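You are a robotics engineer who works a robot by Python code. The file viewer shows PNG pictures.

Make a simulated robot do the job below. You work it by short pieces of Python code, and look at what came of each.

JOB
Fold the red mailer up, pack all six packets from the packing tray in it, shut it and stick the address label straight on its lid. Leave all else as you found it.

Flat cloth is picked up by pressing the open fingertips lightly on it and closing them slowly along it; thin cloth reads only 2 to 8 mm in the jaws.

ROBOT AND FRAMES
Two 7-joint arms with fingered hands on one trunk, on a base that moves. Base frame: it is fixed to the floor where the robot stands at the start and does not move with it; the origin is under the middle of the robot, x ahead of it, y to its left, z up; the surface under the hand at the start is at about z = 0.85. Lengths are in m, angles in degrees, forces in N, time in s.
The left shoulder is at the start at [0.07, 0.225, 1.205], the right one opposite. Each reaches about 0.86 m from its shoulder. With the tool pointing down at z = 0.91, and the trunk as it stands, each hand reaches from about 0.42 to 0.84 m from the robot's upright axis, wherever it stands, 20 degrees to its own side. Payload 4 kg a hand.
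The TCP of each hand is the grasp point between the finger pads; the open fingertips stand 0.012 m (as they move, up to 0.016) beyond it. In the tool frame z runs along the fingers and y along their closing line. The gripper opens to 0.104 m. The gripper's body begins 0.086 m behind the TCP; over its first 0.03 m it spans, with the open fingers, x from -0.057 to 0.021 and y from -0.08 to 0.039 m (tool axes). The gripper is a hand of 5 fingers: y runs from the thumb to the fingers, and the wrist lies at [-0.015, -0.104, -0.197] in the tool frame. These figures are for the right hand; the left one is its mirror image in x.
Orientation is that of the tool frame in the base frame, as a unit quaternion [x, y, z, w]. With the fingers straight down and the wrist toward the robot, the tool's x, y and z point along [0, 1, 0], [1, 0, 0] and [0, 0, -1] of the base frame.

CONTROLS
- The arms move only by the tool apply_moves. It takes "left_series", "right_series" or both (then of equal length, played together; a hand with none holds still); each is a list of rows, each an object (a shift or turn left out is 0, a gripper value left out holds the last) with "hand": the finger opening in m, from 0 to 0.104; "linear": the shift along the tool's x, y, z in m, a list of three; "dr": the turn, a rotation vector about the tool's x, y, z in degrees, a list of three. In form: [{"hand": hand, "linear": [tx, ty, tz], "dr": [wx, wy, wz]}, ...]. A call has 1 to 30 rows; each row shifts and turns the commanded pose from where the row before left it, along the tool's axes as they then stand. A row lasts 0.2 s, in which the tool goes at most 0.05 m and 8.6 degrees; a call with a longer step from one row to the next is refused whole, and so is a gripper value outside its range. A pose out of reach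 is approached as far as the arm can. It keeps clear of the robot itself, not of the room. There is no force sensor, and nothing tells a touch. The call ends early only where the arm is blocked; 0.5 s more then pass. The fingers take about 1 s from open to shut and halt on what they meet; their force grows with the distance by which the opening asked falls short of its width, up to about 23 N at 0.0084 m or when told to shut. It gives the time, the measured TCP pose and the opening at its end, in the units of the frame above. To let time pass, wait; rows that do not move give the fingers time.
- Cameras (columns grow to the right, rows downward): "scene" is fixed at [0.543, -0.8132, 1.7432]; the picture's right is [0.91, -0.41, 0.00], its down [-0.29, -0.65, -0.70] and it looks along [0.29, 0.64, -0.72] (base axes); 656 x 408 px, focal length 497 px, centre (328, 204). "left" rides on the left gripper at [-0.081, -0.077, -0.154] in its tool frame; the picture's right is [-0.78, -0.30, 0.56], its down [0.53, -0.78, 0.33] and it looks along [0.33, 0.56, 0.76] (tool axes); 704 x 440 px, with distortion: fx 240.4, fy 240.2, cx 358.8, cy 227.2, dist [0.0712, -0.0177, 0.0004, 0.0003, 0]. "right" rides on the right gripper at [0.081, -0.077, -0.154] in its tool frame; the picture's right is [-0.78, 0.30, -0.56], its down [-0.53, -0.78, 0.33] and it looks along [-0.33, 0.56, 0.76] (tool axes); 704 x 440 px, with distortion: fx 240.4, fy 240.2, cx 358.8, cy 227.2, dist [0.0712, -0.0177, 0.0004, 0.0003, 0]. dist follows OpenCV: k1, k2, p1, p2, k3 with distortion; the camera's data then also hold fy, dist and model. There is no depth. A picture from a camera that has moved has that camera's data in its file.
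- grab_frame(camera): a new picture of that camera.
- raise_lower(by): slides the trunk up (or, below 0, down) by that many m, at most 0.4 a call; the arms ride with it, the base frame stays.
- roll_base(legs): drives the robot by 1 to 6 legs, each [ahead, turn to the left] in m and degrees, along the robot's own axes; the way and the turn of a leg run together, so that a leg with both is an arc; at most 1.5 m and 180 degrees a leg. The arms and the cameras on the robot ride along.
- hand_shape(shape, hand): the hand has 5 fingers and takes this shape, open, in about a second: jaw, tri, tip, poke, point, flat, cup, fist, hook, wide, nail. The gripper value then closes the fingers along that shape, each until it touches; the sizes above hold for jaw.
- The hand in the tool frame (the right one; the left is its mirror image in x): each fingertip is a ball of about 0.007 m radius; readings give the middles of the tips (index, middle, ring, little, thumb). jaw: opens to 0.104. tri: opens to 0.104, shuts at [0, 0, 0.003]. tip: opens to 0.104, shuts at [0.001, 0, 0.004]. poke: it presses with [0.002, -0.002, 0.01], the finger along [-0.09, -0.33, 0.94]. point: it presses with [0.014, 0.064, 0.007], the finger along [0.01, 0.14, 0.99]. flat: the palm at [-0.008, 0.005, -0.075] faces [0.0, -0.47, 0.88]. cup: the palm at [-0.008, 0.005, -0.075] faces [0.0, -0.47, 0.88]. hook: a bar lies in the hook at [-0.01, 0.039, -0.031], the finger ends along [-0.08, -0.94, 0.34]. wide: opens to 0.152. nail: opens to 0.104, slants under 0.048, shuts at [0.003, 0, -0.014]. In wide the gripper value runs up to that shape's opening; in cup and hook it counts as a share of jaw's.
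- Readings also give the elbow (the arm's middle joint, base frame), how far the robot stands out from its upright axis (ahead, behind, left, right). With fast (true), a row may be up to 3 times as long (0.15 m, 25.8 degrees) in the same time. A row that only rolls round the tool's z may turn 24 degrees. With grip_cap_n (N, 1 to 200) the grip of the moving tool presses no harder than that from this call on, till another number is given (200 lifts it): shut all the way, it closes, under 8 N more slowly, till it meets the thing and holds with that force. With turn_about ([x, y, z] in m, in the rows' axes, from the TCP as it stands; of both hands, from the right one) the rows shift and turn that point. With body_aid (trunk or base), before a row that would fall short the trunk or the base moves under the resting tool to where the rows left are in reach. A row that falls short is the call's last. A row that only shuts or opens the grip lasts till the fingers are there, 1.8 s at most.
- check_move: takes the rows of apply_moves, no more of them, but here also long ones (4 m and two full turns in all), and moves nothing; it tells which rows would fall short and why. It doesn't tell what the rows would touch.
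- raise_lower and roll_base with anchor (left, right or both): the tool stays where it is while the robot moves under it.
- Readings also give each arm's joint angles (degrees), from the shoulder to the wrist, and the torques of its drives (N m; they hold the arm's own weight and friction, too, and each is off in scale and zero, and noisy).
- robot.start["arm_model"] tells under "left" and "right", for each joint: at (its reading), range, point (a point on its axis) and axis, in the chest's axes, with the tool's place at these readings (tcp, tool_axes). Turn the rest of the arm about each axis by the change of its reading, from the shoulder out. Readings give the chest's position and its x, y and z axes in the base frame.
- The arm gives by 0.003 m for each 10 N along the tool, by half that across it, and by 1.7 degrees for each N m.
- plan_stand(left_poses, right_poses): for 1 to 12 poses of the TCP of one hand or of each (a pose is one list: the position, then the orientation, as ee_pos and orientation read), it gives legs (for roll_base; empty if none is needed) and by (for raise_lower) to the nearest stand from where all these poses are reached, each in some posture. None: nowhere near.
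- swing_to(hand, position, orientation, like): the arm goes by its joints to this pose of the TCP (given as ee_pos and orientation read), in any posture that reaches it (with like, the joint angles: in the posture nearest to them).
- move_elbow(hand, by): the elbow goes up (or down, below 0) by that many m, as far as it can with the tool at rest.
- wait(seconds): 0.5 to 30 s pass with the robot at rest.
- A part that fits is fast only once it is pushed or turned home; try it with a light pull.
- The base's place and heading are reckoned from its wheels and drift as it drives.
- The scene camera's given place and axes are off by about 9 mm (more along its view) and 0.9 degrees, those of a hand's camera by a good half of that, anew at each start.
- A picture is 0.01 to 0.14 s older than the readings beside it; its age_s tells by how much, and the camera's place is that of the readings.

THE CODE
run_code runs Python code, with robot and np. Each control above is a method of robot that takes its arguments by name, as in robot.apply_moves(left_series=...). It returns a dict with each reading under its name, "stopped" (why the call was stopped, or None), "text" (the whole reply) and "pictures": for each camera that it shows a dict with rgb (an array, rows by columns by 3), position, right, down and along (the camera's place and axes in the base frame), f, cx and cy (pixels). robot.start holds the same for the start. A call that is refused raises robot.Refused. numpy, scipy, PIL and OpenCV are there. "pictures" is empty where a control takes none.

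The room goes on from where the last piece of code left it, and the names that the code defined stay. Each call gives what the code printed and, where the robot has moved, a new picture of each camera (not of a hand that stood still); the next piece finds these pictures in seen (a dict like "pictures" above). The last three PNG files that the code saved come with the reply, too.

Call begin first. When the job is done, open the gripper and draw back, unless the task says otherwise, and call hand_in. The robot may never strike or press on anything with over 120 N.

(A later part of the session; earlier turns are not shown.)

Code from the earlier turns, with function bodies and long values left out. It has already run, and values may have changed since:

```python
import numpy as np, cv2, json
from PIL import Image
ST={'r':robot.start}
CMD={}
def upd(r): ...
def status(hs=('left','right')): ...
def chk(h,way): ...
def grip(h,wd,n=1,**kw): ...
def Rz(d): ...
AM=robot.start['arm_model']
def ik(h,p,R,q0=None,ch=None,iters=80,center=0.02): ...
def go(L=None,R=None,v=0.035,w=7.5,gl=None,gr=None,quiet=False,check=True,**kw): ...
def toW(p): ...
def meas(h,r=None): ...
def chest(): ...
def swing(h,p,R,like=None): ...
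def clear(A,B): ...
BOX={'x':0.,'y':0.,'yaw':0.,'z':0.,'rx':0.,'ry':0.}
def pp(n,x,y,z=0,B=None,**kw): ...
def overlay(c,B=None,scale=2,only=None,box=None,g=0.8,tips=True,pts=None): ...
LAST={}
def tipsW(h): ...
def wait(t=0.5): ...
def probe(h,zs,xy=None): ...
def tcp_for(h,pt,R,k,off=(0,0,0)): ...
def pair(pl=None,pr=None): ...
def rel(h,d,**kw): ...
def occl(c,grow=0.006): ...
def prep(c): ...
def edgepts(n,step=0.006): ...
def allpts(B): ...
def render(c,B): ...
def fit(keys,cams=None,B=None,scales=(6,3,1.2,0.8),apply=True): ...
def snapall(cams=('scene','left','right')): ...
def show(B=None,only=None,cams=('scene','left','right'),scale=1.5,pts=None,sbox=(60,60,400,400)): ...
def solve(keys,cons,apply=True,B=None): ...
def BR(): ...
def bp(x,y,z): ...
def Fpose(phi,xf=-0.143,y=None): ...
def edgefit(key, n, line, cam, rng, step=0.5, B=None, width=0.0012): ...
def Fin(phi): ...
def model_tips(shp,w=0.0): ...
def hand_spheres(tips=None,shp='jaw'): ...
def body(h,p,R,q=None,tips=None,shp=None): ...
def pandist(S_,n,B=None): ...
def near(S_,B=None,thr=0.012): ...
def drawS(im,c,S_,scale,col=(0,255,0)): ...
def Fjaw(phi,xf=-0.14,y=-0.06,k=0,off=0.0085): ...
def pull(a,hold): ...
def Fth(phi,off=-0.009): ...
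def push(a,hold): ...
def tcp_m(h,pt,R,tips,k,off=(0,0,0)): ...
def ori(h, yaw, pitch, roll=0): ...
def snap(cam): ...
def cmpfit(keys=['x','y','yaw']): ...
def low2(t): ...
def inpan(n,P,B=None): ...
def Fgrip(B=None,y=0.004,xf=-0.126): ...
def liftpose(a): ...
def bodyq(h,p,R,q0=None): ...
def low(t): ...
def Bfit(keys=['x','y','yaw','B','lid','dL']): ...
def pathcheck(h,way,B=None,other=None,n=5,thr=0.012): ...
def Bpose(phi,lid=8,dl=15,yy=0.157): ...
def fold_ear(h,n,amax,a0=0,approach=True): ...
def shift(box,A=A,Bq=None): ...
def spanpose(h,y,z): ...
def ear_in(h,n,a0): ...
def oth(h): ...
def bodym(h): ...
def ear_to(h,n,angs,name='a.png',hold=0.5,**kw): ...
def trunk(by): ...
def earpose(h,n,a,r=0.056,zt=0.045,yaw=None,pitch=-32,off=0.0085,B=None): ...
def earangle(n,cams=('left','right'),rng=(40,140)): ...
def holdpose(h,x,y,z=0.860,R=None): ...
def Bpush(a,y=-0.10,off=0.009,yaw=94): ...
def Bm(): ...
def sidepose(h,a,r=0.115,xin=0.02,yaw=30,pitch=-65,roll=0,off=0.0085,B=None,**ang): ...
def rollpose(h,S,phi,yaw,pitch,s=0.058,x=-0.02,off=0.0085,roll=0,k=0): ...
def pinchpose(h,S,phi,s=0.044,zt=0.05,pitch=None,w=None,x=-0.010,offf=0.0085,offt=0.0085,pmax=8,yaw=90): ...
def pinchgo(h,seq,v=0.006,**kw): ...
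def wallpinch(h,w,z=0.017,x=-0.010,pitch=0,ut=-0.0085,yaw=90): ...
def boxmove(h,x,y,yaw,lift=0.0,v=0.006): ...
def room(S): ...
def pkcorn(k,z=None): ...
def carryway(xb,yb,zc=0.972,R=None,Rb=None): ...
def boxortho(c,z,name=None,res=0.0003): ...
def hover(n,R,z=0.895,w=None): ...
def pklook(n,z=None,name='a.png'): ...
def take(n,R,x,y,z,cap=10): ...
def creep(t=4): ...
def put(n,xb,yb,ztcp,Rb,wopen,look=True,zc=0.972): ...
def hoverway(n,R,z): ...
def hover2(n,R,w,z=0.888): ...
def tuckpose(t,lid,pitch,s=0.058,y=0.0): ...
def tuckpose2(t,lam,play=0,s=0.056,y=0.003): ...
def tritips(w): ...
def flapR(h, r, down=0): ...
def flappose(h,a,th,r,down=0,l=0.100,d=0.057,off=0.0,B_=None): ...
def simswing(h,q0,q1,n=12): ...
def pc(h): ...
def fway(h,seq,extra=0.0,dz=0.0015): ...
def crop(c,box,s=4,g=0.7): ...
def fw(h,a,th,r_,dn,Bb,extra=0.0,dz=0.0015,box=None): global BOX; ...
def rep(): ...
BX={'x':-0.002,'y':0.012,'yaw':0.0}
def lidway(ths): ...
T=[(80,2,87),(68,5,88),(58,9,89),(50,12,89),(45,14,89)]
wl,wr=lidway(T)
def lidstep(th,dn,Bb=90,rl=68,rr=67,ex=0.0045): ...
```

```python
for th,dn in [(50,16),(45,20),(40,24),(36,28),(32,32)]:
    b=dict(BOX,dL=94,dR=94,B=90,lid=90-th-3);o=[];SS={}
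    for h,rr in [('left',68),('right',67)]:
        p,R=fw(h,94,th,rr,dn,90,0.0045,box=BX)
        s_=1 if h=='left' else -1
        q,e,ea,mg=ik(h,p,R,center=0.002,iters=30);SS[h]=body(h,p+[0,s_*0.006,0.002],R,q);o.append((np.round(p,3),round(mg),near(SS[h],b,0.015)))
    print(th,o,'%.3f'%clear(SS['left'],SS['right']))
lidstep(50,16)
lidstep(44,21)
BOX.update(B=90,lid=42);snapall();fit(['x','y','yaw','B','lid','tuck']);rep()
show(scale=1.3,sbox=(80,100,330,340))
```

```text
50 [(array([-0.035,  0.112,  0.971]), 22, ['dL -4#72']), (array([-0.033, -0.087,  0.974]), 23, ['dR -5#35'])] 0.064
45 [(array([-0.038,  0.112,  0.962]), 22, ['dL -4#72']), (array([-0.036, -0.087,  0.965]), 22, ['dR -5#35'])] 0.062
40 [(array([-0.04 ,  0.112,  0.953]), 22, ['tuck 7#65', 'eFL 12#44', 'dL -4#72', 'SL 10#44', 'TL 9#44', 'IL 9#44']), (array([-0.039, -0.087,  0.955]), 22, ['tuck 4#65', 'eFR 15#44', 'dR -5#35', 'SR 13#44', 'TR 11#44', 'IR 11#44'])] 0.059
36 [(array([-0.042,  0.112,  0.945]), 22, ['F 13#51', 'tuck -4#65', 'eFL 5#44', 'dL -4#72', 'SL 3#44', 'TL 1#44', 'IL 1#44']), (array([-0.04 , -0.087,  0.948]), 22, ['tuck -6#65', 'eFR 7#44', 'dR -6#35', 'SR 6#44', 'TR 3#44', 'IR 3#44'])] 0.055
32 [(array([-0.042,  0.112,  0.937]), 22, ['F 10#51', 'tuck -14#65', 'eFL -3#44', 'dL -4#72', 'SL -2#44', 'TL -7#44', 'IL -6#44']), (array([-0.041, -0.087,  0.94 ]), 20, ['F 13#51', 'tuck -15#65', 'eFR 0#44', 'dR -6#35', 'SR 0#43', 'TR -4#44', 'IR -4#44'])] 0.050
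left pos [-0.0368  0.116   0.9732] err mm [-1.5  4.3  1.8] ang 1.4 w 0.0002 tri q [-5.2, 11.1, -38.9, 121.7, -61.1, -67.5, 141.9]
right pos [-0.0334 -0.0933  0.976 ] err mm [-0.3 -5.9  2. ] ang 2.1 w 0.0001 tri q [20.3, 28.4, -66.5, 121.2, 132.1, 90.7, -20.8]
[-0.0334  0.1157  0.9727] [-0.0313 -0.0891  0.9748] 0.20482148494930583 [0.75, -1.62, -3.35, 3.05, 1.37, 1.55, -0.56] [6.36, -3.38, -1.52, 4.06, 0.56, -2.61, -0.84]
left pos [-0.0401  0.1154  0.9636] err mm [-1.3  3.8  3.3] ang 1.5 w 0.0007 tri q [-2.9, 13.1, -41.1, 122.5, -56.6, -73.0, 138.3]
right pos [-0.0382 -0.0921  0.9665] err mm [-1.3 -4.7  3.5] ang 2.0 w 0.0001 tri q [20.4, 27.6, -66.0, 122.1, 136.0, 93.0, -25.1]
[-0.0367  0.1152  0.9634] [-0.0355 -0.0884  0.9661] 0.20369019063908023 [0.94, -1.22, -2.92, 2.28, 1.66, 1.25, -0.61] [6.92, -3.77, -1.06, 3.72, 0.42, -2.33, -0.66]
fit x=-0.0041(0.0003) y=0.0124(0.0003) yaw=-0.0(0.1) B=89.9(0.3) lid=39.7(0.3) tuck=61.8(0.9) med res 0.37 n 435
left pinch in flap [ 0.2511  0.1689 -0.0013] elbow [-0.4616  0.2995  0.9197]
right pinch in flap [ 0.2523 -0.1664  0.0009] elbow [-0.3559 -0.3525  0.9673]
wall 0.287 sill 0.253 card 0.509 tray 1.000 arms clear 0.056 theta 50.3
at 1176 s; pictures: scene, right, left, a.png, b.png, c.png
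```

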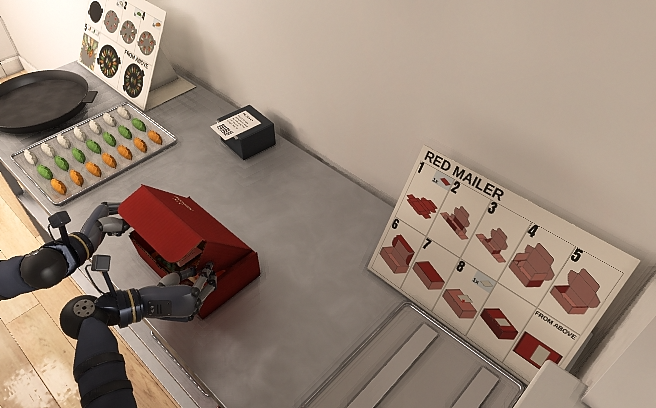

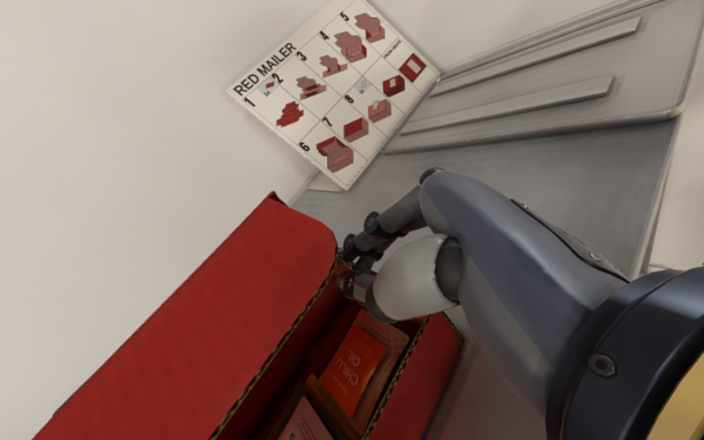

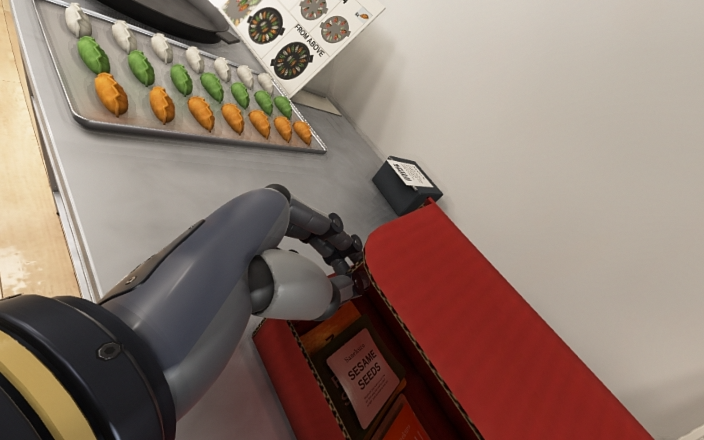

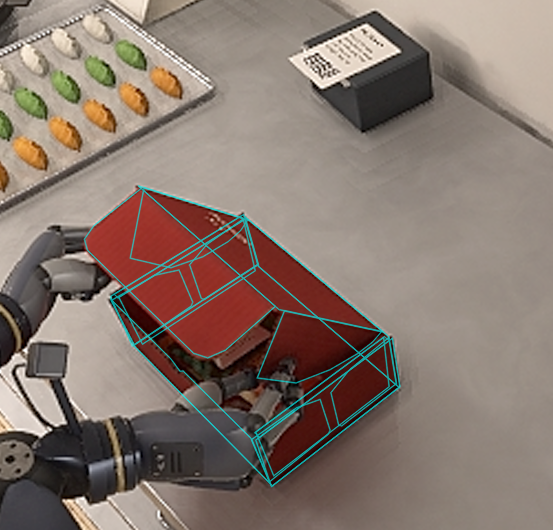

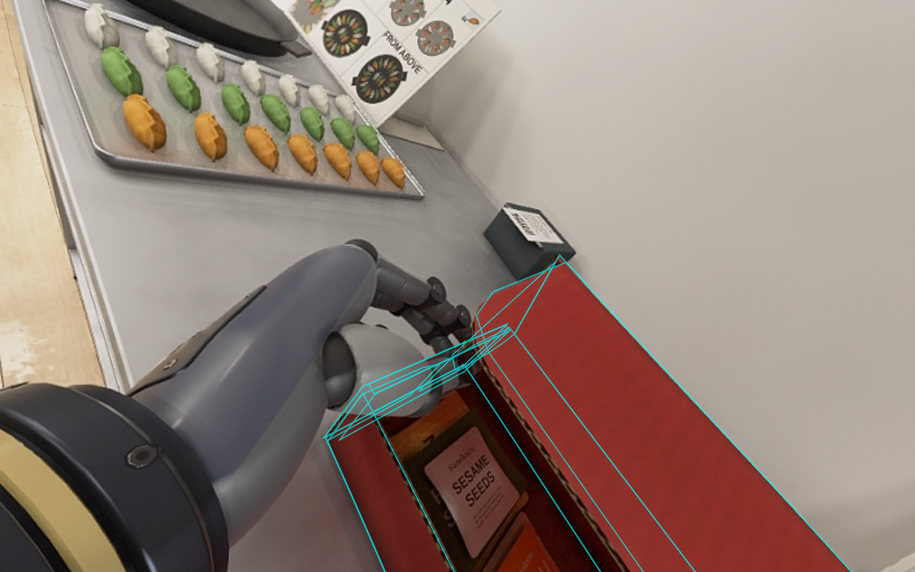

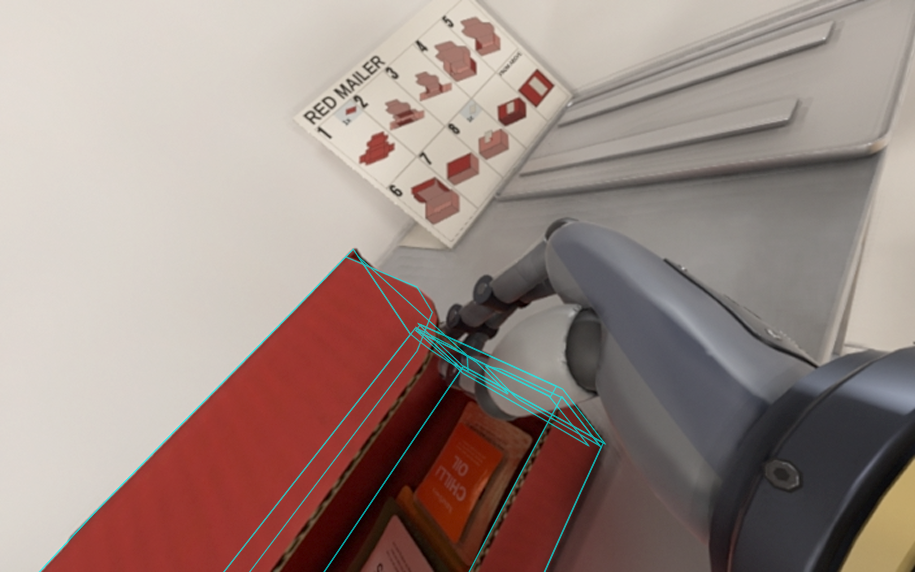

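```python
lidstep(39,22)
BOX.update(B=90,lid=44);snapall();fit(['x','y','yaw','B','lid','tuck']);rep()
for h in ['left','right']: print(h,near(bodym(h),None,0.015))
def turned(h,dp,dyaw):
    p,R=CMD[h];c=pc(h)-meas(h)[0]+p;Q=Rz(dyaw);return (c+Q@(p-c)+np.array(dp),Q@R)
go(L=turned('left',[0,0.008,0],4),R=turned('right',[0,-0.008,0],2),v=0.005,w=2)
print(pc('left'),pc('right'),np.linalg.norm(pc('left')-pc('right')),ST['r']['left_joint torques'],ST['r']['right_joint torques'])
snapall();fit(['x','y','yaw','B','lid','tuck']);rep()
show(scale=1.3,sbox=(80,100,330,340))
```

```text
left pos [-0.0413  0.1168  0.9547] err mm [-0.4  5.2  4.2] ang 1.8 w 0.0008 tri q [-3.5, 13.2, -41.2, 121.8, -56.8, -72.7, 138.8]
right pos [-0.0414 -0.0918  0.9552] err mm [-2.2 -4.4  1.8] ang 2.3 w 0.0001 tri q [19.7, 27.6, -66.4, 121.2, 135.6, 92.6, -24.6]
[-0.0379  0.1164  0.9543] [-0.0392 -0.0877  0.9548] 0.2041312299953935 [0.77, -1.46, -2.78, 1.5, 1.78, 1.04, -0.56] [6.47, -3.08, -0.35, 3.67, 0.53, -2.17, -0.7]
fit x=-0.0049(0.0003) y=0.0127(0.0003) yaw=0.1(0.2) B=89.4(0.3) lid=43.9(0.3) tuck=63.4(1.3) med res 0.48 n 426
left pinch in flap [ 0.2488  0.1696 -0.0023] elbow [-0.463   0.2993  0.9204]
right pinch in flap [ 0.2502 -0.1708  0.001 ] elbow [-0.3604 -0.3497  0.9643]
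wall 0.288 sill 0.253 card 0.510 tray 1.000 arms clear 0.056 theta 46.8
left ['F 13#51', 'eFL 12#44', 'dL -5#72', 'SL 10#44', 'TL 8#44', 'IL 8#44']
right ['F 14#51', 'dR -4#35', 'SR 12#50', 'TR 11#44', 'IR 11#44']
left pos [-0.0421  0.1212  0.953 ] err mm [-1.2  1.9  2.5] ang 1.0 w 0.0008 tri q [-3.7, 11.1, -40.9, 120.8, -59.1, -75.1, 139.2]
right pos [-0.0397 -0.0982  0.952 ] err mm [-0.6 -2.8 -1.4] ang 1.4 w 0.0001 tri q [20.4, 30.8, -66.8, 122.2, 138.3, 90.3, -24.5]
[-0.0389  0.1205  0.9516] [-0.0376 -0.0929  0.9524] 0.21342264938878686 [1.2, -0.21, -1.09, 1.83, 1.07, 0.11, -0.49] [9.01, -2.37, 2.27, 5.45, -0.85, -1.39, -0.21]
fit x=-0.0028(0.0003) y=0.0127(0.0003) yaw=1.3(0.2) B=89.8(0.4) lid=44.4(0.4) tuck=60.3(1.8) med res 0.53 n 418
left pinch in flap [ 0.2481  0.1697 -0.0071] elbow [-0.4657  0.2874  0.92  ]
right pinch in flap [ 0.2511 -0.172  -0.0036] elbow [-0.3616 -0.3657  0.9744]
wall 0.271 sill 0.235 card 0.511 tray 1.000 arms clear 0.063 theta 45.8
at 1178 s; pictures: scene, right, left, a.png, b.png, c.png
```

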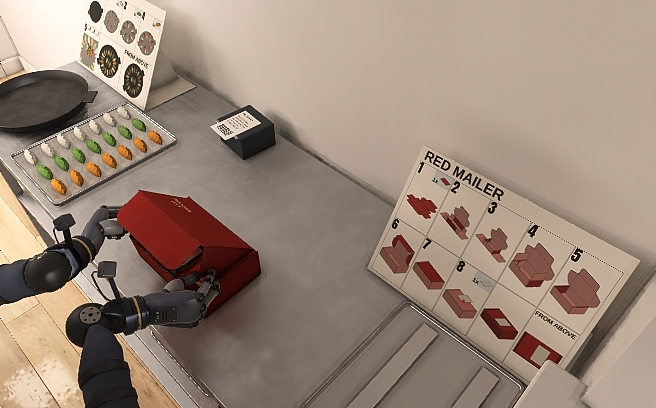

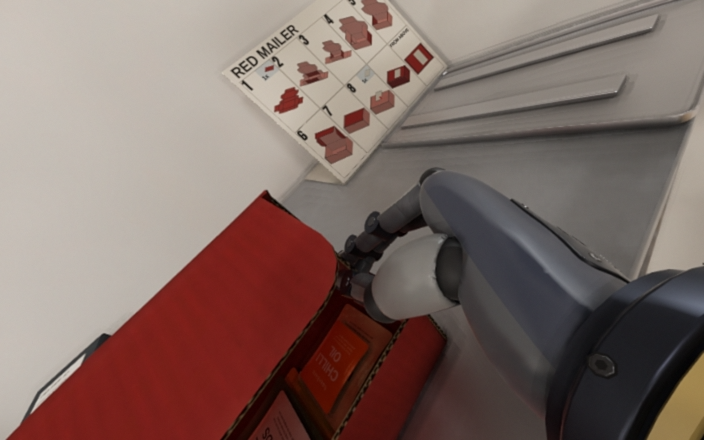

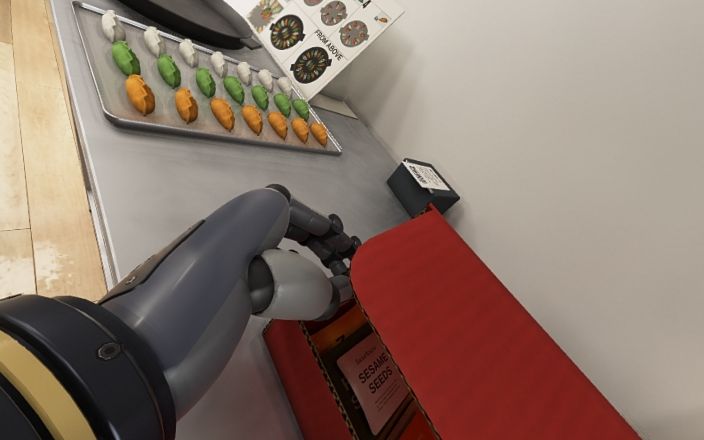

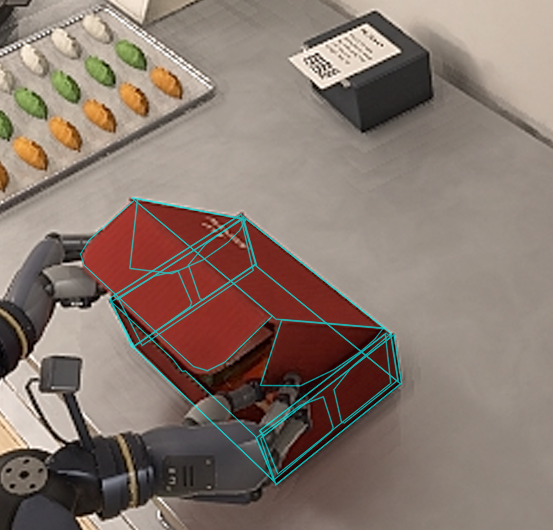

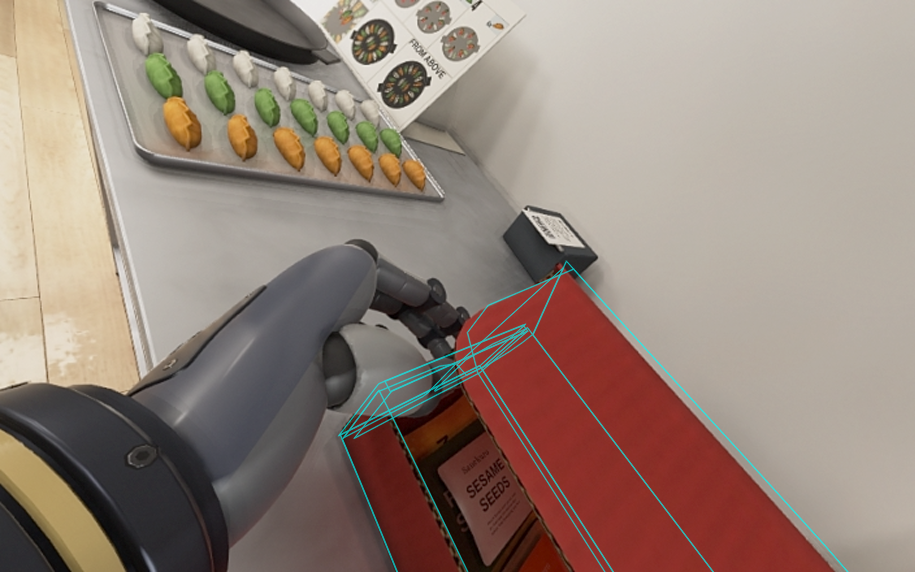

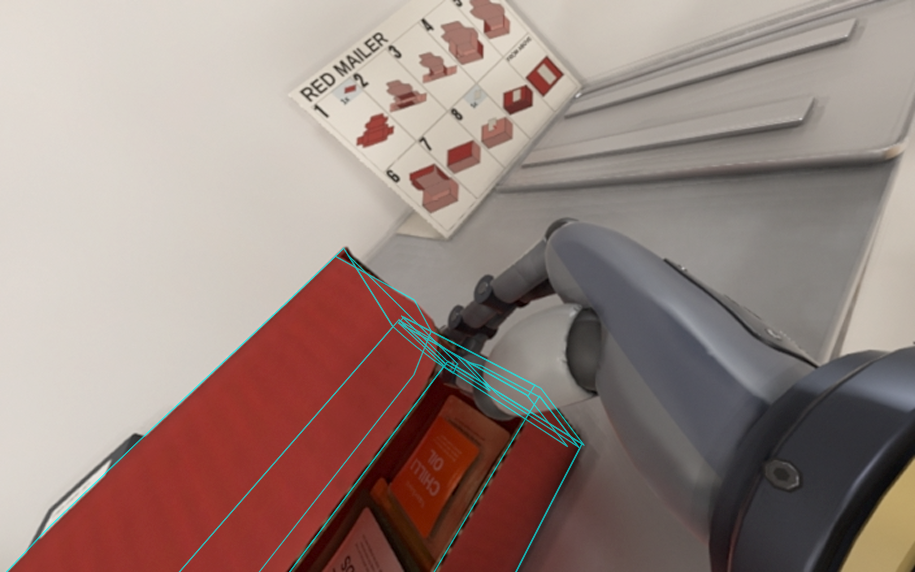

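```python
r=upd(robot.apply_moves(left_series=[{'hand':0.0}]*3,right_series=[{'hand':0.0}]*3,grip_cap_n=6))
status();print(pc('left'),pc('right'))
go(L=turned('left',[0,0.002,0],4),R=turned('right',[0,-0.003,0],0),v=0.005,w=2,quiet=True)
for w_ in (0.004,0.008,0.014,0.02): grip('right',w_)
status();print(pc('left'),pc('right'))
BOX.update(dL=89,dR=89)
snapall();fit(['x','y','yaw','B','lid','tuck']);rep()
show(scale=1.3,sbox=(80,100,330,340))
```

```text
left pos [-0.0417  0.1204  0.9511] err mm [-0.8  1.1  0.6] ang 0.3 w 0.0002 tri q [-3.8, 11.1, -40.9, 120.9, -58.5, -75.2, 138.9]
right pos [-0.0404 -0.0968  0.9529] err mm [-1.3 -1.4 -0.5] ang 0.8 w 0.0001 tri q [20.4, 31.0, -66.7, 122.6, 139.0, 90.0, -24.6]
[-0.0391  0.1198  0.9505] [-0.0393 -0.0908  0.9524]
left pos [-0.0416  0.123   0.9498] err mm [-0.7  1.8 -0.7] ang 0.1 w 0.0 tri q [-0.8, 11.1, -43.9, 119.2, -59.7, -81.5, 141.5]
right pos [-0.0398 -0.0987  0.9526] err mm [-0.7 -0.3 -0.8] ang 0.2 w 0.0192 tri q [20.5, 31.7, -66.4, 123.1, 139.7, 89.2, -24.6]
[-0.0386  0.1223  0.9485] [-0.0375 -0.097   0.9516]
fit x=-0.0019(0.0003) y=0.0133(0.0003) yaw=1.0(0.1) B=89.3(0.3) lid=46.9(0.3) tuck=63.7(1.5) med res 0.46 n 407
left pinch in flap [ 0.2494  0.1701 -0.0015] elbow [-0.4521  0.2905  0.919 ]
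right pinch in flap [ 0.2534 -0.1698 -0.0016] elbow [-0.3596 -0.3746  0.9766]
wall 0.267 sill 0.231 card 0.513 tray 1.000 arms clear 0.057 theta 43.8
at 1183 s; pictures: scene, right, left, a.png, b.png, c.png
```

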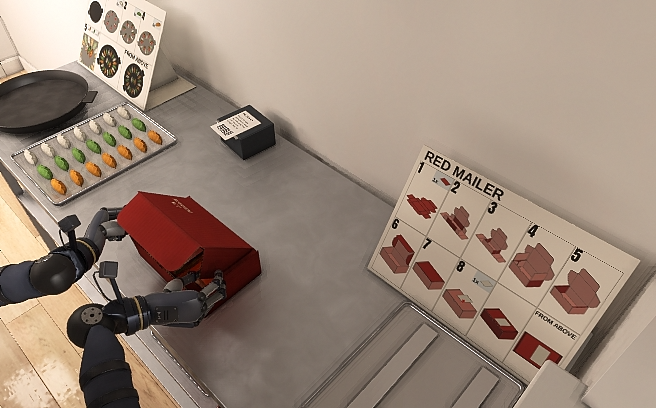

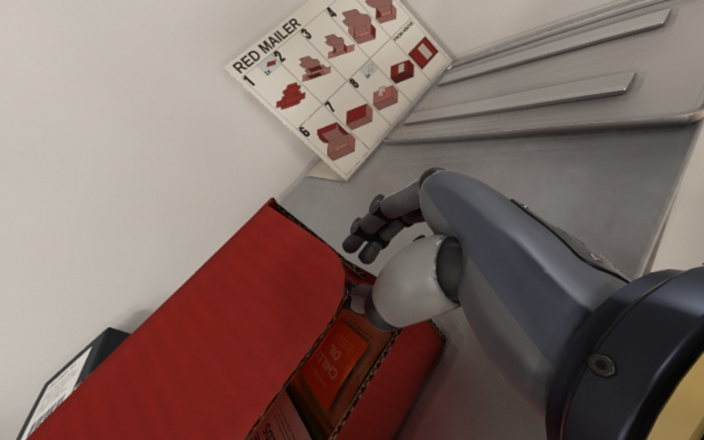

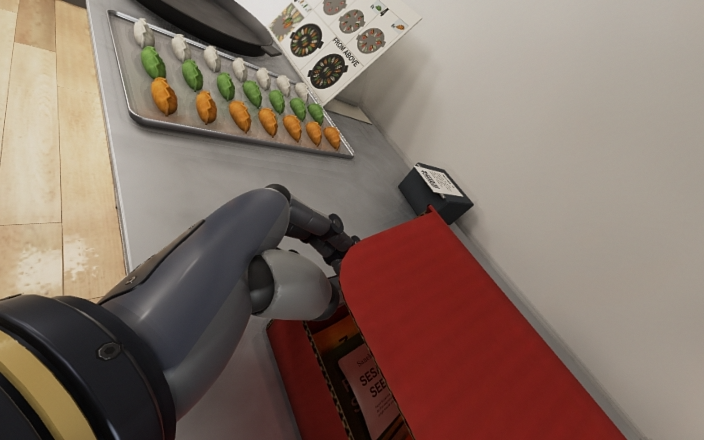

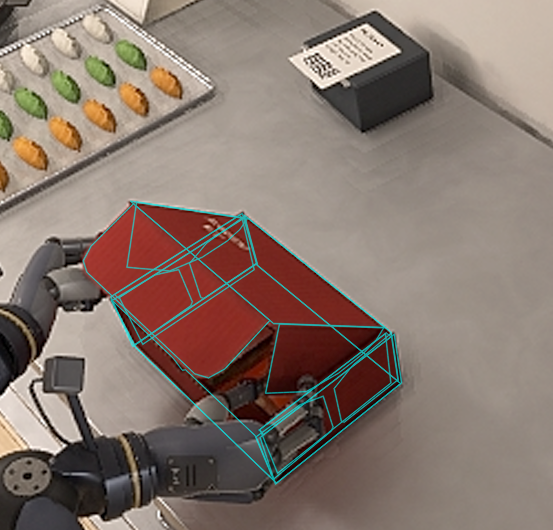

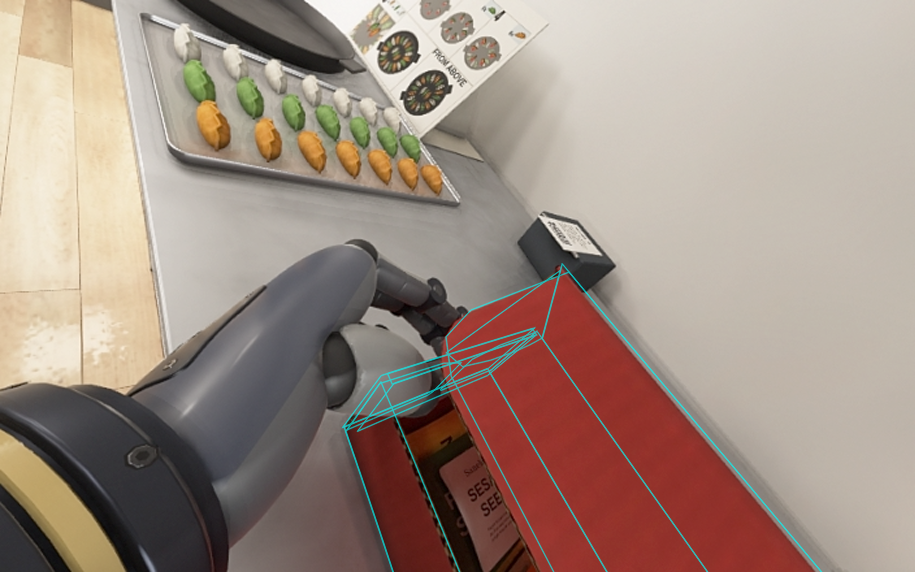

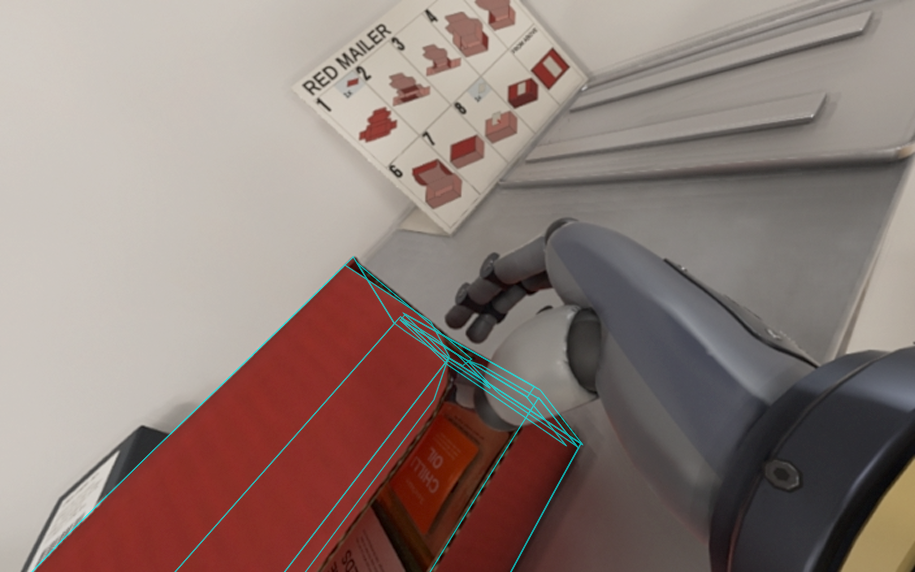

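```python
p,R=CMD['right']
out=[(p+[-0.012,-0.004,0.003],R),(p+[-0.045,-0.02,0.006],R),(p+[-0.07,-0.07,0.012],R),(p+[-0.075,-0.12,0.04],R)]
pathcheck('right',out,other=bodym('left'),thr=0.009,n=3)
print(near(bodym('right'),None,0.015))
```

```text
  t0.3 [-0.043 -0.1    0.954] ik 0.000 20 ['dR 5#72'] 0.059
  t0.7 [-0.047 -0.101  0.955] ik 0.000 20 ['dR 3#72'] 0.061
  t1.0 [-0.051 -0.102  0.956] ik 0.000 19 ['dR 3#72'] 0.062
  t0.3 [-0.062 -0.108  0.957] ik 0.000 17 ['dR 4#72'] 0.069
  t0.7 [-0.112 -0.202  0.984] ik 0.000 2 [] 0.174
  t1.0 [-0.114 -0.218  0.993] ik 0.002 0 [] 0.192
['F 14#52', 'eFR 14#44', 'dR 6#71', 'SR 9#44', 'TR 9#44', 'IR 13#44']
at 1183 s; pictures: none, as the robot has not moved
```

```python
p,R=CMD['right']
out=[(p+[-0.014,-0.002,0.003],R),(p+[-0.035,-0.012,0.005],flapR('right',64,22)),(p+[-0.05,-0.05,0.008],flapR('right',50,22)),(p+[-0.04,-0.11,0.02],flapR('right',35,25)),(p+[-0.02,-0.14,0.08],flapR('right',20,45))]
pathcheck('right',out,other=bodym('left'),thr=0.005,n=4)
go(R=out[:2],v=0.01,w=4)
print(near(bodym('right'),None,0.015))
go(R=out[2:],v=0.02,w=6)
snapall();fit(['x','y','yaw','B','lid','tuck']);rep()
show(scale=1.3,sbox=(80,100,330,340))
```

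```text
t0.8 [-0.05  -0.1    0.956] ik 0.000 19 ['dR 5#72'] 0.060
  t0.2 [-0.058 -0.103  0.957] ik 0.000 18 ['dR 5#72'] 0.066
  t0.5 [-0.069 -0.223  1.003] ik 0.016 0 [] 0.271
  t0.8 [-0.064 -0.231  1.018] ik 0.046 0 [] 0.281
  t1.0 [-0.059 -0.238  1.033] ik 0.104 0 [] 0.291
right pos [-0.0743 -0.1097  0.9584] err mm [-0.2  0.7 -0. ] ang 0.4 w 0.0193 tri q [16.7, 36.5, -67.7, 129.7, 137.2, 89.5, -24.3]
[]
Traceback (most recent call last):
  File "code196", line 6, in <module>
    go(R=out[2:],v=0.02,w=6)
    ~~^^^^^^^^^^^^^^^^^^^^^^
  File "code7", line 13, in go
    raise RuntimeError('CHECK: '+t['text'])
RuntimeError: CHECK: right hand would fall short: row 3 (row 3: joint 5 at its end (1 is at the shoulder); short by 0.045 m and 16.0 degrees; another posture of the arm reaches the last pose; with body_aid the robot looks for a place from which the rows are in reach)
right fingertips at the last pose, as now bent (base frame): [[0.634, -0.313, 1.036], [0.635, -0.324, 1.025], [0.614, -0.38, 1.055], [0.614, -0.393, 1.051], [0.6, -0.322, 1.031]]
at 1185 s; pictures: scene, right
```

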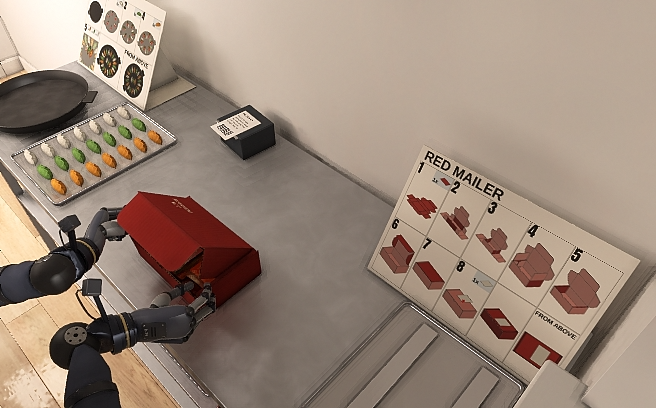

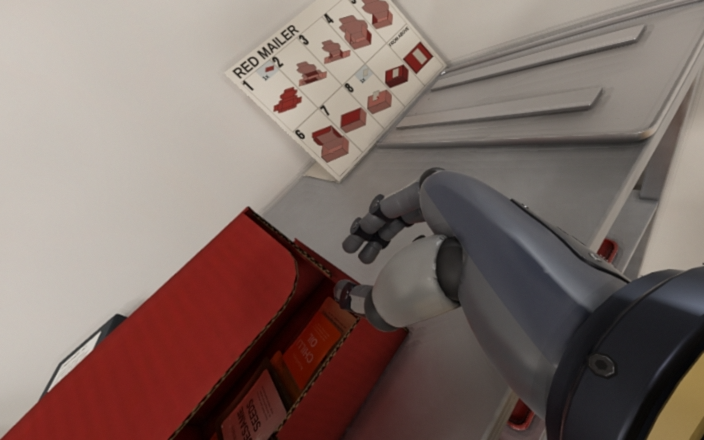

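```python
def tuckhand(th,t,lf=0.125,s=0.045,y=-0.025,gap=0.0,B_=90,box=None):
    b=dict(box or BOX,B=B_,lid=180-B_-th,tuck=t)
    f=pp('lid',0.1545+lf,y,-(0.0085+gap),B=b);tb=pp('tuck',0.305+s,y,-(0.0085+gap),B=b)
    v=f-tb;w_=np.linalg.norm(v)-0.014;vb=BR().T@v;pit=-np.degrees(np.arctan2(vb[2],vb[0]))
    R=BR()@ori('right',0,pit)
    return (f+tb)/2-R@np.array([0,0,0.003]),R,w_,pit,b
for th,t in [(44,64),(40,80),(36,104),(27,104),(22,102)]:
    p,R,w_,pit,b=tuckhand(th,t);print(th,t,p,round(w_,4),round(pit,1))
    for shp,tips in [('tri',tritips(w_)),('jaw',model_tips('jaw',w_))]:
        print('   ',shp,near(body('right',p,R,None,tips,shp),b,0.012))
p,R=CMD['right']
out=[(np.array([-0.085,-0.15,0.965]),flapR('right',52,18)),(np.array([-0.06,-0.21,0.99]),flapR('right',38,8)),(np.array([0.0,-0.25,1.03]),flapR('right',15,0)),(np.array([-0.02,-0.22,1.08]),flapR('right',5,40)),(np.array([-0.04,-0.12,1.10]),ori('right',0,-10)),(np.array([-0.04,-0.015,1.06]),ori('right',0,0))]
for i in range(1,len(out)+1): 
    print(i,end=' ');chk('right',out[:i])
pathcheck('right',out,other=bodym('left'),thr=0.01,n=4)
```

```text
44 64 [-0.0438 -0.0123  1.0265] 0.0556 3.3
    tri ['lid -1#44', 'tuck -0#72']
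    jaw ['lid -0#44', 'tuck 1#72']
40 80 [-0.0486 -0.0124  1.012 ] 0.0521 -11.1
    tri ['lid -0#44', 'tuck -0#72']
    jaw ['lid -0#44', 'tuck 1#72']
36 104 [-0.048  -0.0124  0.9961] 0.0448 -31.3
    tri ['lid -0#44', 'tuck -0#72']
    jaw ['lid 0#44', 'tuck 1#72']
27 104 [-0.0571 -0.0126  0.9761] 0.0448 -40.3
    tri ['lid -0#44', 'tuck -0#72']
    jaw ['lid 0#44', 'tuck 1#72']
22 102 [-0.0614 -0.0127  0.9647] 0.0455 -43.9
    tri ['F 4#72', 'lid -0#44', 'tuck -0#72']
    jaw ['F 5#72', 'lid -0#44', 'tuck 1#72']
1 every row is in reach
right fingertips at the last pose, as now bent (base frame): [[0.577, -0.254, 0.971], [0.575, -0.258, 0.956], [0.524, -0.302, 0.958], [0.519, -0.31, 0.949], [0.545, -0.24, 0.964]]
2 every row is in reach
right fingertips at the last pose, as now bent (base frame): [[0.623, -0.296, 0.997], [0.623, -0.298, 0.981], [0.584, -0.352, 0.973], [0.582, -0.359, 0.962], [0.589, -0.29, 0.989]]
3 every row is in reach
right fingertips at the last pose, as now bent (base frame): [[0.693, -0.304, 1.038], [0.693, -0.304, 1.022], [0.678, -0.367, 1.005], [0.678, -0.373, 0.993], [0.658, -0.31, 1.03]]
4 every row is in reach
right fingertips at the last pose, as now bent (base frame): [[0.66, -0.277, 1.083], [0.663, -0.287, 1.071], [0.659, -0.349, 1.096], [0.662, -0.36, 1.091], [0.629, -0.294, 1.078]]
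5 every row is in reach
right fingertips at the last pose, as now bent (base frame): [[0.602, -0.192, 1.099], [0.608, -0.207, 1.099], [0.584, -0.236, 1.153], [0.586, -0.247, 1.159], [0.573, -0.213, 1.093]]
6 every row is in reach
right fingertips at the last pose, as now bent (base frame): [[0.561, -0.095, 1.056], [0.567, -0.11, 1.056], [0.552, -0.135, 1.116], [0.555, -0.146, 1.122], [0.532, -0.116, 1.057]]
  t0.8 [-0.015 -0.228  1.068] ik 0.000 0 [] 0.298
  t1.0 [-0.02 -0.22  1.08] ik 0.315 0 [] 0.289
  t0.2 [-0.025 -0.195  1.085] ik 0.301 0 [] 0.265
  t0.5 [-0.03 -0.17  1.09] ik 0.068 0 [] 0.241
  t0.8 [-0.035 -0.145  1.095] ik 0.000 2 [] 0.193
at 1185 s; pictures: scene
```

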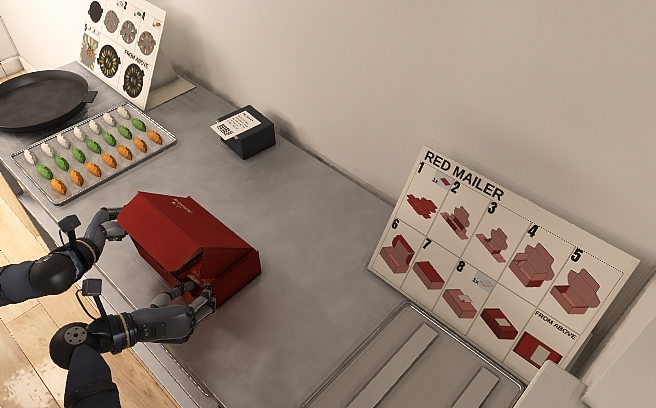

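```python
go(R=out[:3],v=0.025,w=6)
print(toW(ST['r']['right_elbow']),room(bodym('right'))[0])
chk('right',out[3:])
pathcheck('right',out[3:],other=bodym('left'),thr=0.01,n=4)
status(['left'])
```

```text
right pos [ 0.0001 -0.2501  1.0294] err mm [ 0.1 -0.1 -0.6] ang 0.4 w 0.0193 tri q [35.2, 73.3, -66.6, 99.8, 43.4, 28.7, 113.0]
[-0.4003 -0.5264  1.1569] wall 0.115 sill 0.089 card 0.261 tray 0.083
right hand would fall short: row 1, 2, 3 (row 1: joint 3, 7 at its end (1 is at the shoulder); short by 0.011 m and 7.0 degrees; another posture of the arm reaches the last pose; with body_aid the robot looks for a place from which the rows are in reach)
right fingertips at the last pose, as now bent (base frame): [[0.561, -0.095, 1.056], [0.567, -0.11, 1.056], [0.552, -0.135, 1.116], [0.555, -0.147, 1.122], [0.532, -0.116, 1.057]]
  t0.8 [-0.015 -0.228  1.068] ik 0.000 0 [] 0.298
  t1.0 [-0.02 -0.22  1.08] ik 0.315 0 [] 0.289
  t0.2 [-0.025 -0.195  1.085] ik 0.301 0 [] 0.265
  t0.5 [-0.03 -0.17  1.09] ik 0.068 0 [] 0.241
  t0.8 [-0.035 -0.145  1.095] ik 0.000 2 [] 0.193
left pos [-0.0415  0.1228  0.9497] err mm [-0.6  1.7 -0.8] ang 0.1 w 0.0 tri q [-0.8, 11.1, -43.9, 119.2, -59.7, -81.6, 141.5]
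at 1187 s; pictures: scene, right
```

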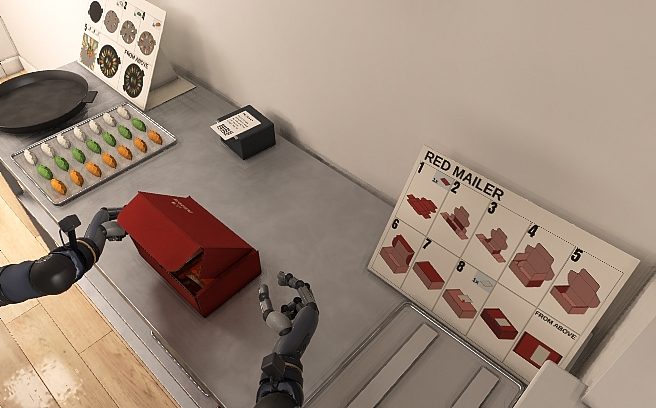

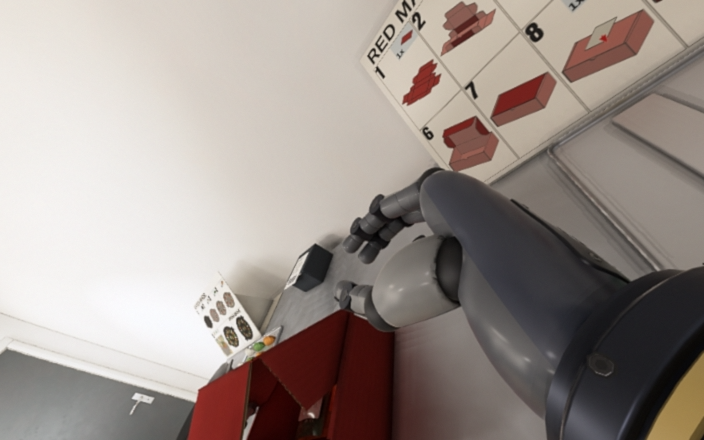

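```python
seq=[(np.array([-0.05,-0.27,1.10]),ori('right',0,-10)),(np.array([-0.04,-0.12,1.10]),ori('right',0,-10)),(np.array([-0.04,-0.015,1.06]),ori('right',0,0))]+[tuckhand(*a)[:2] for a in [(44,64),(40,80),(36,104),(22,102)]]
rng=np.random.default_rng(0);sols=[]
rg=np.array(AM['right']['range'])
for i in range(30):
    q,e,ea,mg=ik('right',*seq[0],q0=rng.uniform(rg[:,0],rg[:,1])*0.7)
    if e<1e-3 and mg>5 and not any(np.abs(q-s).max()<20 for s in sols): sols.append(q)
for q in sols:
    q_=q;ms=[]
    for P in seq[1:]:
        q_,e,ea,mg=ik('right',*P,q0=q_,center=0.005,iters=40);ms.append(round(mg) if e<1e-3 else -1)
    print(np.round(q),ms,np.round(q_))
```

```text
[  70.   74.  -61.  133. -127.   74. -122.] [13, 25, 29, 21, 3, -1] [ 101.   -9. -146.  123. -163.  109.  -24.]
[ 53.  70. -41. 133.  52. -80.  54.] [13, 15, 22, 21, 14, 15] [  53.   25. -101.  123.  -33. -100.   93.]
[ -26.  119.   23.  133. -126.   47. -100.] [3, -1, -1, -1, -1, -1] [ -66.  146.   38.  137. -164.  114.  -18.]
[-27. 118.  24. 133.  55. -48.  80.] [3, -1, -1, -1, -1, -1] [ -66.  146.   43.  137.   -2. -114.  141.]
[ 84.  76. -77. 133.  54. -71.  61.] [13, 24, 28, 21, 14, 13] [  57.   24. -105.  123.  -30. -102.   97.]
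at 1187 s; pictures: none, as the robot has not moved
```

```python
go(R=(np.array([-0.02,-0.27,1.08]),None),v=0.025)
q0=np.array(ST['r']['right_joint angles'])
tgt=(np.array([-0.02,-0.26,1.09]),ori('right',0,-10))
q1,e,ea,mg=ik('right',*tgt,q0=[53,70,-41,133,52,-80,54],center=0.002);print(np.round(q1),e,mg)
simswing('right',q0,q1,6)
swing('right',*tgt,q1);status(['left']);print(chest()[0],room(bodym('right'))[0])
```

```text
right pos [-0.0201 -0.2701  1.081 ] err mm [-0.1 -0.1  1. ] ang 0.2 w 0.0193 tri q [36.4, 82.4, -64.9, 107.0, 44.5, 28.0, 117.0]
[ 56.  65. -46. 128.  48. -80.  53.] 6.206335383118183e-17 16.278671780977618
0.00 [-0.022 -0.269  1.081] wall 0.102 sill 0.104 card 0.303 tray 0.134 []
0.17 [ 0.005 -0.247  1.072] wall 0.105 sill 0.101 card 0.281 tray 0.158 []
0.33 [ 0.021 -0.232  1.066] wall 0.109 sill 0.099 card 0.269 tray 0.185 []
0.50 [ 0.026 -0.226  1.064] wall 0.114 sill 0.099 card 0.268 tray 0.226 []
0.67 [ 0.02  -0.229  1.067] wall 0.119 sill 0.101 card 0.277 tray 0.257 []
0.83 [ 0.005 -0.241  1.075] wall 0.125 sill 0.105 card 0.295 tray 0.281 []
1.00 [-0.02 -0.26  1.09] wall 0.132 sill 0.110 card 0.318 tray 0.304 []
right pos [-0.0194 -0.2607  1.0902] err mm [ 0.6 -0.7  0.2] ang 0.3 w 0.0195 tri q [55.3, 65.1, -45.3, 128.0, 48.8, -79.7, 52.9]
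left pos [-0.0411  0.1228  0.9495] err mm [-0.2  1.6 -1. ] ang 0.1 w 0.0002 tri q [-0.7, 11.1, -43.9, 119.1, -59.7, -81.5, 141.5]
[-0.5341  0.0133  1.245 ] wall 0.131 sill 0.109 card 0.317 tray 1.000
at 1191 s; pictures: scene, right
```

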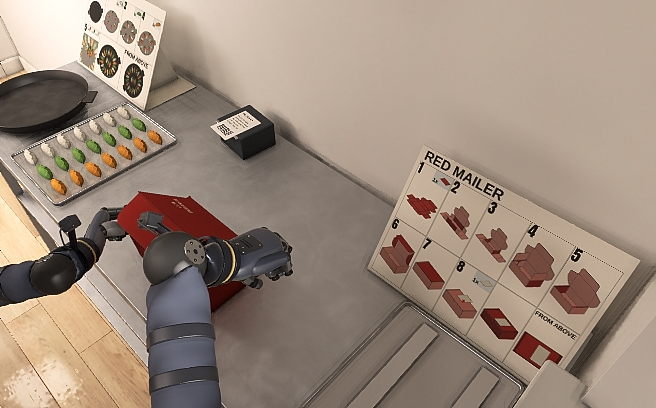

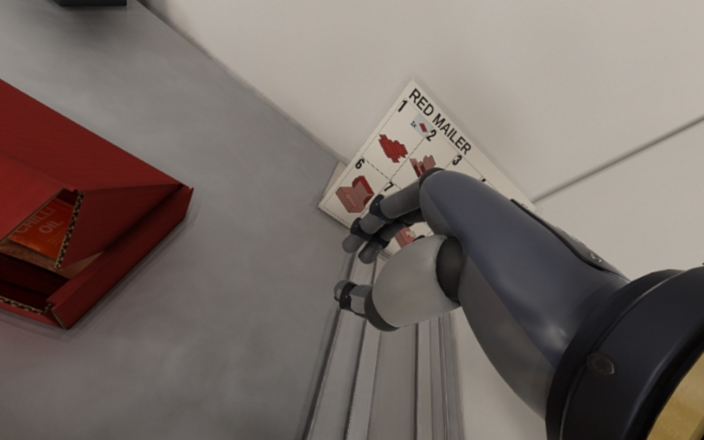

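```python
grip('right',0.066,grip_cap_n=200)
p,R,w_,pit,b=tuckhand(44,64)
way=[(np.array([-0.04,-0.12,1.09]),ori('right',0,-5)),(p+[0,0,0.04],R)]
pathcheck('right',way,other=bodym('left'),thr=0.012,n=4)
q,_,_,_=ik('right',p,R);print(clear(body('right',p,R,q),bodym('left')))
go(R=way,v=0.03)
snapall();fit(['x','y','yaw','B','lid','tuck']);rep()
show(scale=1.3,sbox=(80,100,330,340))
```

```text
0.0743041854736414
right pos [-0.0441 -0.0116  1.0669] err mm [-0.2  0.8  0.4] ang 0.3 w 0.0658 tri q [76.3, 21.9, -70.8, 114.8, 49.1, -103.7, 78.2]
fit x=-0.0023(0.0004) y=0.0144(0.0003) yaw=0.7(0.1) B=89.1(0.3) lid=47.7(0.3) tuck=57.4(0.7) med res 0.31 n 328
left pinch in flap [0.2499 0.1693 0.0005] elbow [-0.4494  0.286   0.9164]
right pinch in flap [ 0.3344 -0.0893  0.0814] elbow [-0.164  -0.3249  1.1758]
wall 0.316 sill 0.284 card 0.448 tray 0.232 arms clear 0.090 theta 43.2
at 1194 s; pictures: scene, right, a.png, b.png, c.png
```

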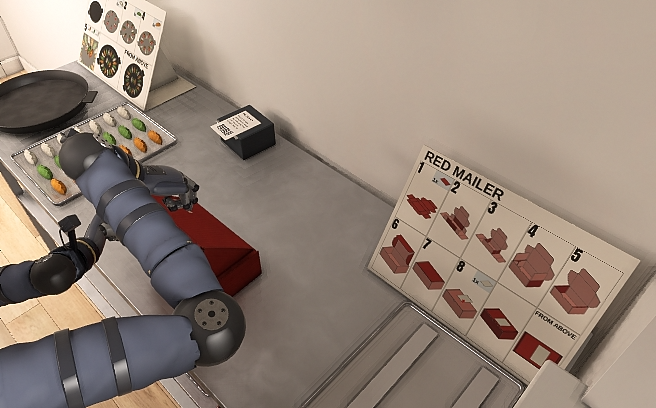

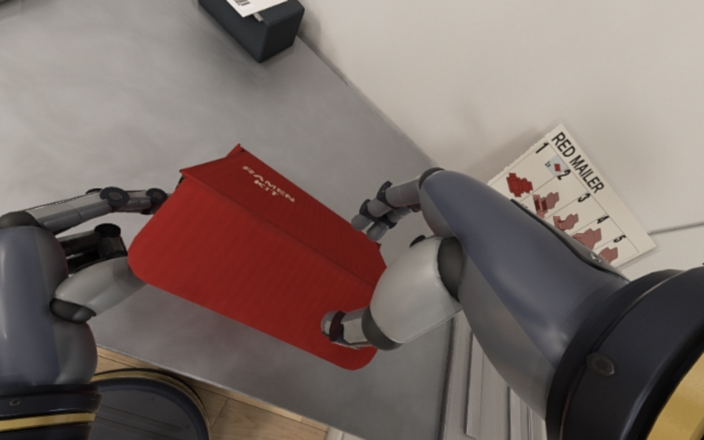

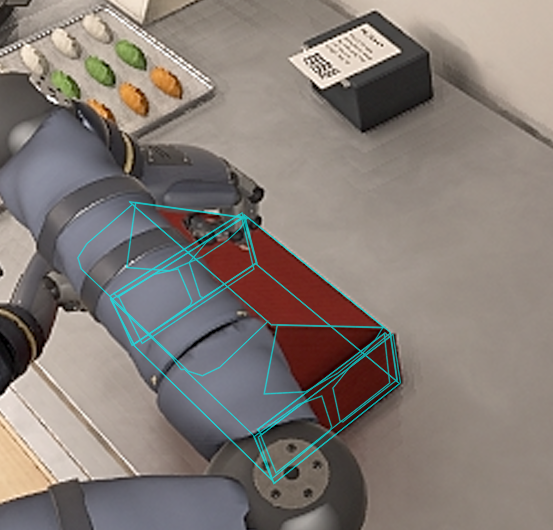

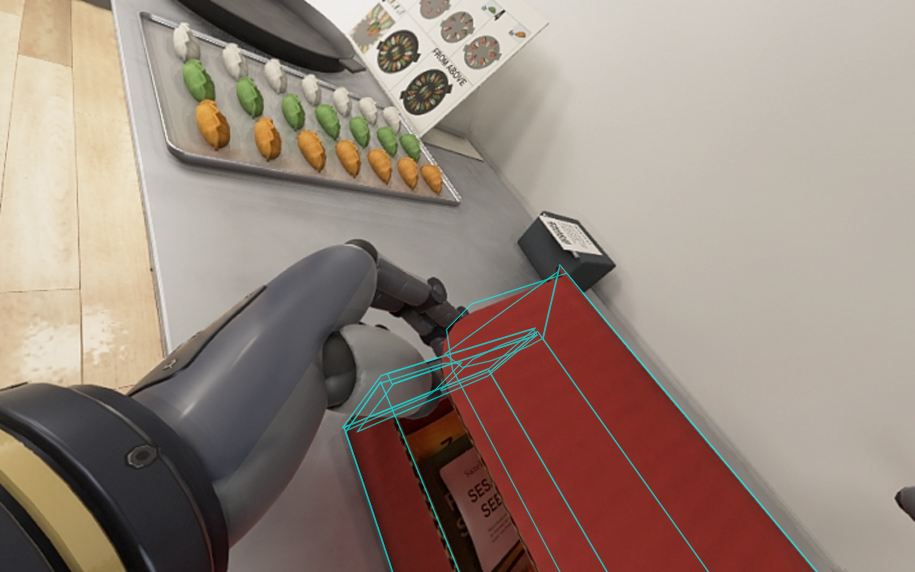

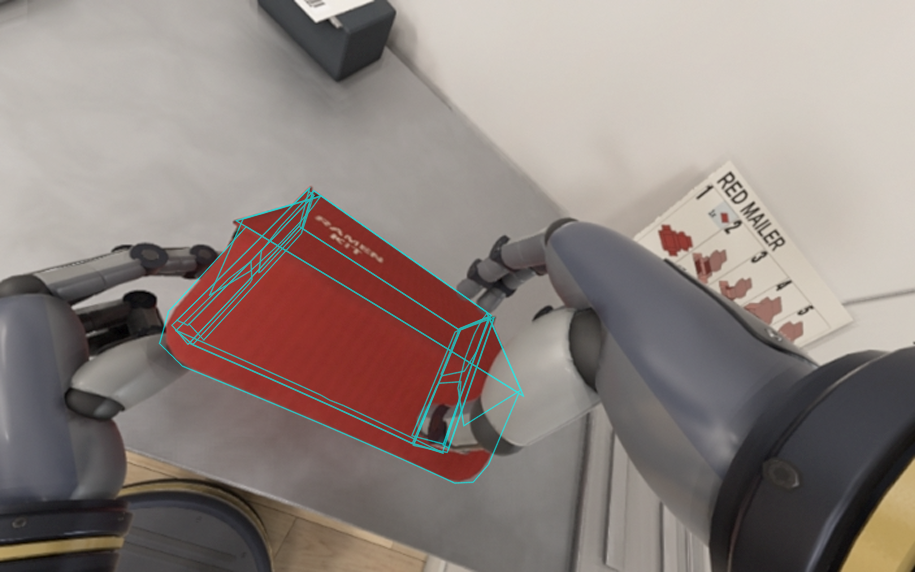

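```python
p,R,w_,pit,b=tuckhand(43.5,58,gap=0.001,B_=89.3);print(p,w_,pit)
go(R=[(p+[0,0,0.012],R),(p,R)],gr=[w_+0.004,w_],v=0.01)
wait(0.5);status()
for w in (0.004,0.008,0.014,0.02): grip('left',w)
status()
snapall();fit(['x','y','yaw','B','lid','tuck'])
print(near(bodym('right')),near(bodym('left')))
show(scale=1.3,sbox=(80,100,330,340))
```

```text
[-0.044  -0.011   1.0287] 0.05749982313979973 6.71478655907458
right pos [-0.0446 -0.0115  1.0292] err mm [-0.5 -0.4  0.5] ang 0.3 w 0.0581 tri q [72.5, 22.1, -72.7, 112.6, 47.5, -100.8, 77.4]
left pos [-0.0412  0.1226  0.9496] err mm [-0.3  1.4 -0.9] ang 0.1 w 0.0001 tri q [-0.7, 11.1, -43.9, 119.1, -59.7, -81.6, 141.5]
right pos [-0.0447 -0.0115  1.0293] err mm [-0.7 -0.5  0.6] ang 0.3 w 0.0581 tri q [72.4, 22.1, -72.7, 112.6, 47.5, -100.8, 77.4]
left pos [-0.0402  0.1213  0.9494] err mm [ 0.7  0.1 -1.1] ang 0.1 w 0.018 tri q [-0.7, 11.1, -43.9, 119.1, -59.7, -81.5, 141.5]
right pos [-0.0444 -0.0116  1.0294] err mm [-0.4 -0.5  0.7] ang 0.5 w 0.0581 tri q [72.5, 22.1, -72.7, 112.6, 47.5, -100.8, 77.4]
fit x=-0.0022(0.0004) y=0.0135(0.0003) yaw=0.9(0.1) B=89.5(0.3) lid=46.3(0.3) tuck=59.7(0.7) med res 0.35 n 305
['lid -1#44', 'tuck 1#72'] ['F 6#52', 'eFL 8#52', 'dL 7#35', 'SL 5#44', 'TL 5#44', 'IL 9#44']
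at 1199 s; pictures: scene, right, left, a.png, b.png, c.png
```

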